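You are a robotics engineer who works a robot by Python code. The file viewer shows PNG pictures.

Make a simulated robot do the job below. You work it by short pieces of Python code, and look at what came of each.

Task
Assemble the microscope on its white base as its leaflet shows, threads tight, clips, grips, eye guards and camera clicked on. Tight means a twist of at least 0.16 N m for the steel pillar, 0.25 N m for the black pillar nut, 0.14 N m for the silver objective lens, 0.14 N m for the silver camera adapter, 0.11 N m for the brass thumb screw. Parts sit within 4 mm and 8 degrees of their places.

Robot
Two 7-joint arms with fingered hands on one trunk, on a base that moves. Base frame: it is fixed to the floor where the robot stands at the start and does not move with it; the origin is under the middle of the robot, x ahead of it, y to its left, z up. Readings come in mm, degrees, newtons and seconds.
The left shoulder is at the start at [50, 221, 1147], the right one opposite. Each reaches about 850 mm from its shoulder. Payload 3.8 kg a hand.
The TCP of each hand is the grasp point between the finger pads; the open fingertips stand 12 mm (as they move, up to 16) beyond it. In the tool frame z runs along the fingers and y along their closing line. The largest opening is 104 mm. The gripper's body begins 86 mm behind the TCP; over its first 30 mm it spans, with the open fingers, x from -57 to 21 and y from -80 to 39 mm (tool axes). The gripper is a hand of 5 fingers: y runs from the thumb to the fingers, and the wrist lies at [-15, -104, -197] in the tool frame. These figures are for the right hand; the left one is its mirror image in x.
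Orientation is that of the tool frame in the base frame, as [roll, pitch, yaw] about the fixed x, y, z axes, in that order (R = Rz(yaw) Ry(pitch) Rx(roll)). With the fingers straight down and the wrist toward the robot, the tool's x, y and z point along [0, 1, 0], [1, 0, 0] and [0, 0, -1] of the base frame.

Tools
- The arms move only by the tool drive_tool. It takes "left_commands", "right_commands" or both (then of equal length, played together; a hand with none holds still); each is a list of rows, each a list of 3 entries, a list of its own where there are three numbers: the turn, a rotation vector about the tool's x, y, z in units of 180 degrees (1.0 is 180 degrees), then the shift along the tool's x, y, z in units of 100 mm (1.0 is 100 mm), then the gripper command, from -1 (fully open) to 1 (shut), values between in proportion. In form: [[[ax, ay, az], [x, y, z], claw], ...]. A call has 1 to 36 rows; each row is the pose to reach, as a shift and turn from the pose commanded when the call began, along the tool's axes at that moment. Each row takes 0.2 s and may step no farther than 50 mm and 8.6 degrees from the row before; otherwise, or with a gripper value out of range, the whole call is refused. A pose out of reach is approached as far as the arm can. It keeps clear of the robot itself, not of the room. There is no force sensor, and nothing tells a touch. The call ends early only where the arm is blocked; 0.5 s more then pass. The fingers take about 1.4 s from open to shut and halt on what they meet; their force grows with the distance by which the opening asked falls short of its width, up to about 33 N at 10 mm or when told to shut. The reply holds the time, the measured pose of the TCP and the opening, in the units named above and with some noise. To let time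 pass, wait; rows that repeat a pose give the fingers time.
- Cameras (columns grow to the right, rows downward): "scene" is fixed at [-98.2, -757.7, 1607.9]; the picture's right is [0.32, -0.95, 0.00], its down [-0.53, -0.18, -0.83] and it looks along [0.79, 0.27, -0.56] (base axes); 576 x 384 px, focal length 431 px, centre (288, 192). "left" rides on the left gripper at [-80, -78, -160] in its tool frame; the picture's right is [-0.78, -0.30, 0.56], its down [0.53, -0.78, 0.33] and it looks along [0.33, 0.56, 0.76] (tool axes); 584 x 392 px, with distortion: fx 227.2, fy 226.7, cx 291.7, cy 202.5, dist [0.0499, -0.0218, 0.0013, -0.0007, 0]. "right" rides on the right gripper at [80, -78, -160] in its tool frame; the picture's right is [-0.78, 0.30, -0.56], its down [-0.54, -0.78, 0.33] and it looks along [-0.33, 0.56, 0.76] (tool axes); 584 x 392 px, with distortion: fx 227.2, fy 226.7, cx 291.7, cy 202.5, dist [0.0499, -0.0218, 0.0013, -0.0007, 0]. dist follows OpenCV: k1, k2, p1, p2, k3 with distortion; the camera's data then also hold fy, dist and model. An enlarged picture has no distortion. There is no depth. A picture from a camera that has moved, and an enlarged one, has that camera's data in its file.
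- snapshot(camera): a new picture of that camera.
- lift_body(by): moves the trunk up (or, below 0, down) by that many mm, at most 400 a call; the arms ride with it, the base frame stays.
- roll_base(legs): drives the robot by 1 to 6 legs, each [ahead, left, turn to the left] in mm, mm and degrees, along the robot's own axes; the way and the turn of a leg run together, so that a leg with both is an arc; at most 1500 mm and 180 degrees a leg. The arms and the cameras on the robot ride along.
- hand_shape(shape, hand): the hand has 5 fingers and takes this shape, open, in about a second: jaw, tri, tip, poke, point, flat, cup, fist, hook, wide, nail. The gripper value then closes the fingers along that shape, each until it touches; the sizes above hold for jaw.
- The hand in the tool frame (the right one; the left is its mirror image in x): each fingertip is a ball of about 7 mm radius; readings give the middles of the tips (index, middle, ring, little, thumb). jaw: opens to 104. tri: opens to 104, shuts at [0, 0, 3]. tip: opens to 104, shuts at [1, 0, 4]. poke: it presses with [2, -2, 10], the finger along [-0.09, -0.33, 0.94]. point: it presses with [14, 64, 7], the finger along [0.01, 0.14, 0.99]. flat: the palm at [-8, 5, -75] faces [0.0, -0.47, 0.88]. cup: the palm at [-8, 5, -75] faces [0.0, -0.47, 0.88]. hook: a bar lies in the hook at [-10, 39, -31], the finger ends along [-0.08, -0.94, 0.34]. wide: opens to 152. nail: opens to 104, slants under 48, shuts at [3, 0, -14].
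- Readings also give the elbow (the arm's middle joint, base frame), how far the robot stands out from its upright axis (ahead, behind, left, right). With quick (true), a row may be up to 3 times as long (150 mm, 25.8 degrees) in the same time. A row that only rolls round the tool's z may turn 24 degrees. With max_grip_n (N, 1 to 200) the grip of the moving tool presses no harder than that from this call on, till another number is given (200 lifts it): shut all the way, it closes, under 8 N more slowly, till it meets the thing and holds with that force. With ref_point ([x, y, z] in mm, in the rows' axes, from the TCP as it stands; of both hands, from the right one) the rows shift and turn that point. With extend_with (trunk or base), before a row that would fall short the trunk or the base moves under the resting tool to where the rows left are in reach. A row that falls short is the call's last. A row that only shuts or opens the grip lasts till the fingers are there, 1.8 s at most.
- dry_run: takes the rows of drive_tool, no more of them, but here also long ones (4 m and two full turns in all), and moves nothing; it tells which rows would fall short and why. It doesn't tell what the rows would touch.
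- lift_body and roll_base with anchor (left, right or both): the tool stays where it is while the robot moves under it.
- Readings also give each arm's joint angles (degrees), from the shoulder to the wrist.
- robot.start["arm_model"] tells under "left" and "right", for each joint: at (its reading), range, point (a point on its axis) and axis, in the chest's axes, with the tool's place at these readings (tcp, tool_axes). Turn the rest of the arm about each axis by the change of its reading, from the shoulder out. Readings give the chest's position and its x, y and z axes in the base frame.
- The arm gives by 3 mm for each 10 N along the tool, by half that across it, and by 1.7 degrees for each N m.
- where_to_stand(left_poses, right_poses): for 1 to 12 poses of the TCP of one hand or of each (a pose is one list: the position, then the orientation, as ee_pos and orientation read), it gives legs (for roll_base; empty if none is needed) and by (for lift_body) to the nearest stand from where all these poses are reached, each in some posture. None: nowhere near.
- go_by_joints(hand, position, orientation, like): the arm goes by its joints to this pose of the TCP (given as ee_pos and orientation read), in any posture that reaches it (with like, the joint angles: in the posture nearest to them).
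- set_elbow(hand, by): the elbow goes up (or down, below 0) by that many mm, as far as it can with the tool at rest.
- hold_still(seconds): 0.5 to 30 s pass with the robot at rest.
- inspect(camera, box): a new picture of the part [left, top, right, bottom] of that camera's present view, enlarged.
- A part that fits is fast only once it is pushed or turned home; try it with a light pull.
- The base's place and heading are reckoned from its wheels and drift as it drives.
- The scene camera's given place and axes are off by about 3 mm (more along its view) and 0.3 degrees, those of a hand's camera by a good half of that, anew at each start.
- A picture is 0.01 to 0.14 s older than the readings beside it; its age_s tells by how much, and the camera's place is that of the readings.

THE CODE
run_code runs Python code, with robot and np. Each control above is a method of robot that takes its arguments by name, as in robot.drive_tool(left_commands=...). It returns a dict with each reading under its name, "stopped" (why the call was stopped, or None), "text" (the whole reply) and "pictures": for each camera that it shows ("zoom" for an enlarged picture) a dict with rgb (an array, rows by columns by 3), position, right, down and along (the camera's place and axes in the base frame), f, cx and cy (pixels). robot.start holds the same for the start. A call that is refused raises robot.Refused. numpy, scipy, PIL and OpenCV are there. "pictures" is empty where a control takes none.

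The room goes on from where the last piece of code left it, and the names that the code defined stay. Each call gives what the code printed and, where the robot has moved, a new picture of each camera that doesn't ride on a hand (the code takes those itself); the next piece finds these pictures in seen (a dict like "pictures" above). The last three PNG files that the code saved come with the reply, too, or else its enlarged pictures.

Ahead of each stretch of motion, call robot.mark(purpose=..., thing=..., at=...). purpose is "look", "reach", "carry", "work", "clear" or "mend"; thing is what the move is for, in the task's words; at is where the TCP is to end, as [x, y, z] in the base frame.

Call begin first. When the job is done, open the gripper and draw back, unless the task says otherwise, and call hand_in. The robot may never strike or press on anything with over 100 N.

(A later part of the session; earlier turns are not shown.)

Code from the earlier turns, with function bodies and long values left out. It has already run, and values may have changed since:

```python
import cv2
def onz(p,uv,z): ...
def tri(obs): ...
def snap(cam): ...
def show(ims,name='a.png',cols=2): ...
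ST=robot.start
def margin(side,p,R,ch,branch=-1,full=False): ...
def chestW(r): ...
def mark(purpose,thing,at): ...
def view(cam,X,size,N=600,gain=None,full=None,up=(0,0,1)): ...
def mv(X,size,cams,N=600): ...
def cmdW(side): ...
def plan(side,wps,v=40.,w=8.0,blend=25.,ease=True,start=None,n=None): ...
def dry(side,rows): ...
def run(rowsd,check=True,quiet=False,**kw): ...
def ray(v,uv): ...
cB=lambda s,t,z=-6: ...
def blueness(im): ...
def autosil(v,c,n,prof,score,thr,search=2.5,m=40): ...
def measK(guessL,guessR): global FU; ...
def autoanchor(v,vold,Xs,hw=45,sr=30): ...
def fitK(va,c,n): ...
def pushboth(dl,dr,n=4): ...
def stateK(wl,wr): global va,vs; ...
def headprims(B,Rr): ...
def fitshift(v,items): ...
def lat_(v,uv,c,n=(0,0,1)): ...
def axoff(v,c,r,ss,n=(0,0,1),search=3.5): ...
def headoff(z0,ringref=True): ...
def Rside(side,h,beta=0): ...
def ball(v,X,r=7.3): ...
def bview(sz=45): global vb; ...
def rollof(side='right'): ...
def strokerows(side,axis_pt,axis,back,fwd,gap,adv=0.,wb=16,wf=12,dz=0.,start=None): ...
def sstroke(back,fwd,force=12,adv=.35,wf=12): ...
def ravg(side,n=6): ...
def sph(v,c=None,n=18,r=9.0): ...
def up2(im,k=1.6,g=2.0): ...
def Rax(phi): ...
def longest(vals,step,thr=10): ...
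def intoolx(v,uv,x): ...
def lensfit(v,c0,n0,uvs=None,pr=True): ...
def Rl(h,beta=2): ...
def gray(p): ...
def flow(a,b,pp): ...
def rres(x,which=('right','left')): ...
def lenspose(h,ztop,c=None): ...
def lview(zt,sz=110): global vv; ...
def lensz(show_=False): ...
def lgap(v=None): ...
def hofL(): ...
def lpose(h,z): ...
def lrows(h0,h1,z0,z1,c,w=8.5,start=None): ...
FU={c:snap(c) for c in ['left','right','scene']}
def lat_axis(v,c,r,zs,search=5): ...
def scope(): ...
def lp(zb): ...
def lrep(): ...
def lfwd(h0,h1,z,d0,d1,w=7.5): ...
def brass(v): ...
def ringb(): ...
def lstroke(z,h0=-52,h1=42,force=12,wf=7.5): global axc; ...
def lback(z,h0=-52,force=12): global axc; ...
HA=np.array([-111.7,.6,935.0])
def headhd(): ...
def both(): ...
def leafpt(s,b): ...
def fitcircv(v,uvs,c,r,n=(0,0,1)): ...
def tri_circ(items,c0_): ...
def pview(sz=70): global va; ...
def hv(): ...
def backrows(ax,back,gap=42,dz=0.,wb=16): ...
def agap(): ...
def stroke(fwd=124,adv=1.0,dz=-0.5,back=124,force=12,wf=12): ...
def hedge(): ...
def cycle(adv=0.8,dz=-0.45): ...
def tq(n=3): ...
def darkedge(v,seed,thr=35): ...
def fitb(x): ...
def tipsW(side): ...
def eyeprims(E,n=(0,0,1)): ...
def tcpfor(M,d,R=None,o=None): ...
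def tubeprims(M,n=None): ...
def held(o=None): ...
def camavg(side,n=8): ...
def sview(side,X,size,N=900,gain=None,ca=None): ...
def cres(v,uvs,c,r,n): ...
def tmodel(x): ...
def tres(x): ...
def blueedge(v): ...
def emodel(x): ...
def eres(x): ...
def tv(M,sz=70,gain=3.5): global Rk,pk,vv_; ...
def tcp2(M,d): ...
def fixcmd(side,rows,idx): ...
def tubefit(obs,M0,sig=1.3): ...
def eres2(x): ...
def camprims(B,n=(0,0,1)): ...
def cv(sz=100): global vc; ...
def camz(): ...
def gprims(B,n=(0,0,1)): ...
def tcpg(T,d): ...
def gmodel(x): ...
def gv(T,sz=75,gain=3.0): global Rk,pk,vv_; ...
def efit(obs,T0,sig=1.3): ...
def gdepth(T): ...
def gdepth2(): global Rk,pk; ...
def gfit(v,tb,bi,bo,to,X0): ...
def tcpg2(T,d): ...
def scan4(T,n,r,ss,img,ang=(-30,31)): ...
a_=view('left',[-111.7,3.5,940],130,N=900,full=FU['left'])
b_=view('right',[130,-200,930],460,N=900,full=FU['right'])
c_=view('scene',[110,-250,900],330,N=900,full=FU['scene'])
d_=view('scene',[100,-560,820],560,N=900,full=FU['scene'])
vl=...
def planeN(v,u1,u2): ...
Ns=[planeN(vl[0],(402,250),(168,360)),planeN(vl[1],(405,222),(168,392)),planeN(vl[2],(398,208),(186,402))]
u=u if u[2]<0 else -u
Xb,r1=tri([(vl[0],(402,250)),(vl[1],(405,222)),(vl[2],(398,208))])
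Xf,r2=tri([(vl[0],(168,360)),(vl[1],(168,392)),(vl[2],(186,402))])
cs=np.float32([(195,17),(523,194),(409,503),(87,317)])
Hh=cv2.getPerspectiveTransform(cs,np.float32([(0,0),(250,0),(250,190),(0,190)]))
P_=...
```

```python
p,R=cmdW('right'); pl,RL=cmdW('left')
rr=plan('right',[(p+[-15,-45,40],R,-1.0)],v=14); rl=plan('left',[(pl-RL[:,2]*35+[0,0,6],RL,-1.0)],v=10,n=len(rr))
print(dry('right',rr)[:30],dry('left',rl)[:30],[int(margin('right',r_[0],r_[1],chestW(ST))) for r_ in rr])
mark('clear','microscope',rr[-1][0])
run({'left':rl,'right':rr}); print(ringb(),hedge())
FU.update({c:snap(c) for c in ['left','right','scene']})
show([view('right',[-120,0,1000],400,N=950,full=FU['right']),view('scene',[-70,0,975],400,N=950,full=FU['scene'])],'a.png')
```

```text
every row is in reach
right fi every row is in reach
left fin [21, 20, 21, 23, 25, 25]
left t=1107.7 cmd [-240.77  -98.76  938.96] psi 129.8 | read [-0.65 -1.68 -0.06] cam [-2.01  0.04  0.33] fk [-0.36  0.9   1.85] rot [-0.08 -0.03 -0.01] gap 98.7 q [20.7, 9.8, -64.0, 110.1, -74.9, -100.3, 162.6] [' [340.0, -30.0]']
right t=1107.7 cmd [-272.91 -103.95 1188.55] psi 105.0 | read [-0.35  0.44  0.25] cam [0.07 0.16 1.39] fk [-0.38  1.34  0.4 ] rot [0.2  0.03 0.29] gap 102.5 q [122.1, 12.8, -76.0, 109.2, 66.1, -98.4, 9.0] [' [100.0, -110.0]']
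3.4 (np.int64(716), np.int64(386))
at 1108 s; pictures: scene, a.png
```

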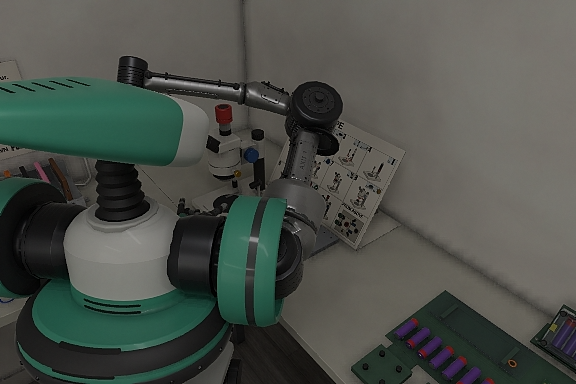

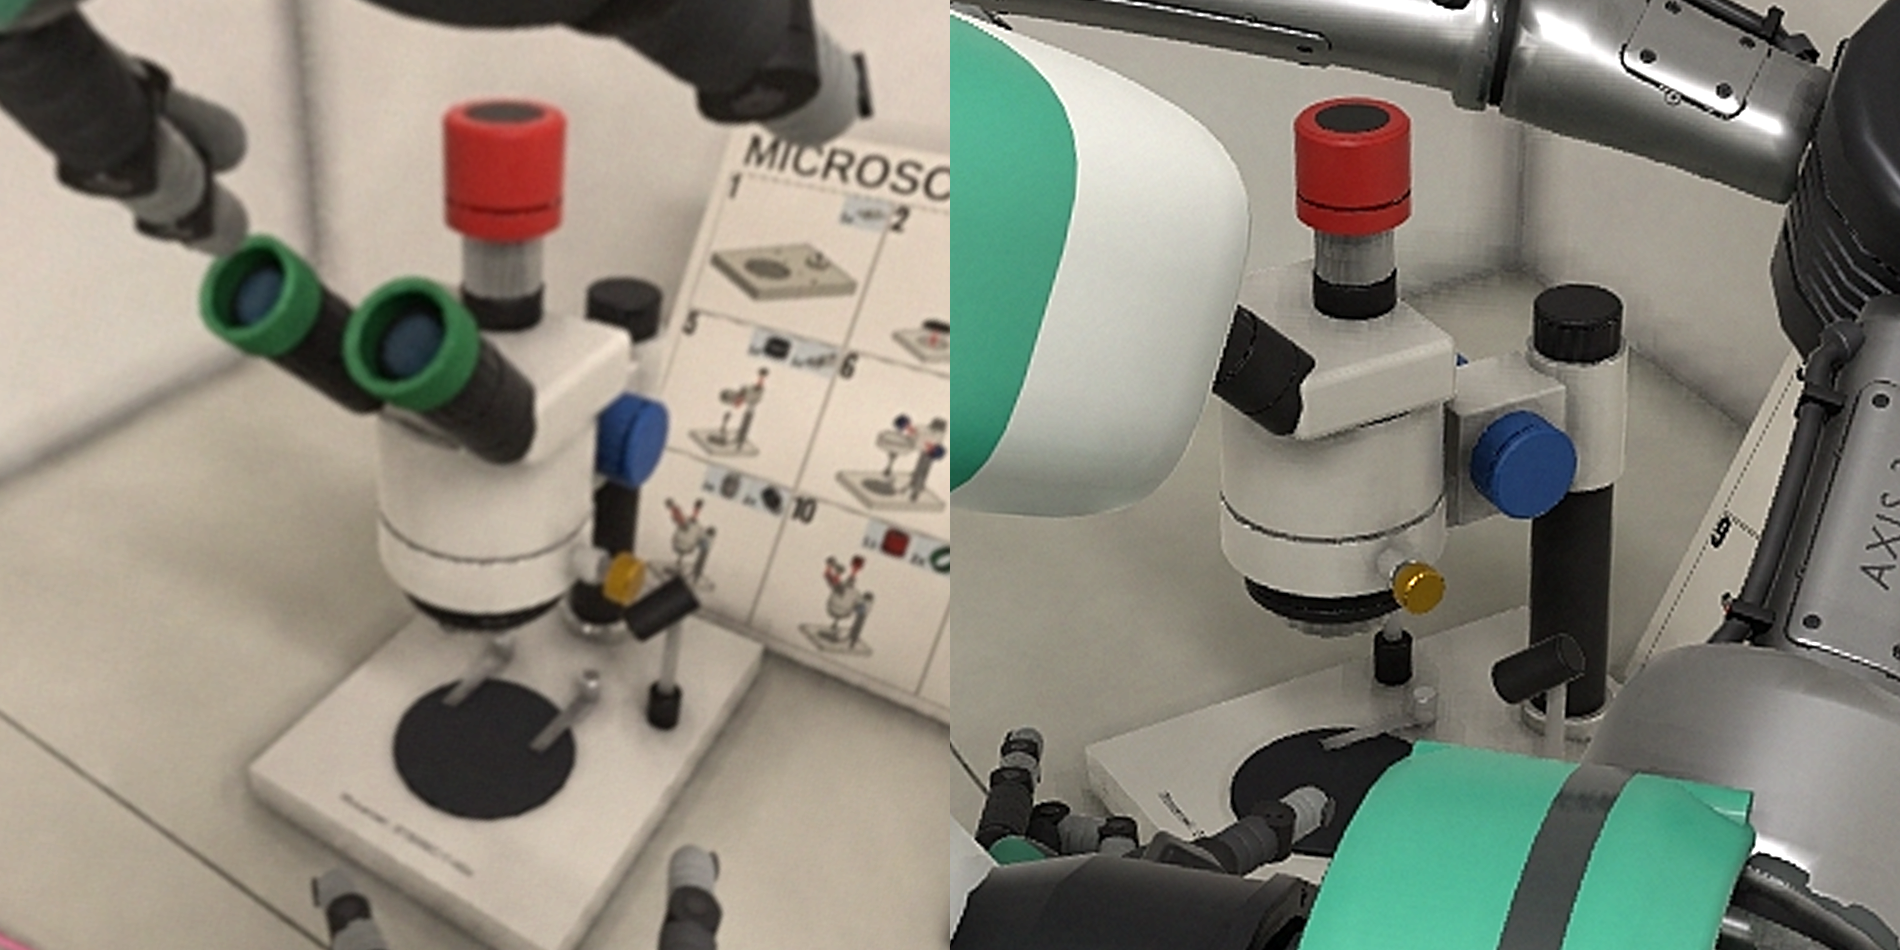

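Request:
hand_in()

```text
Handed in.
```

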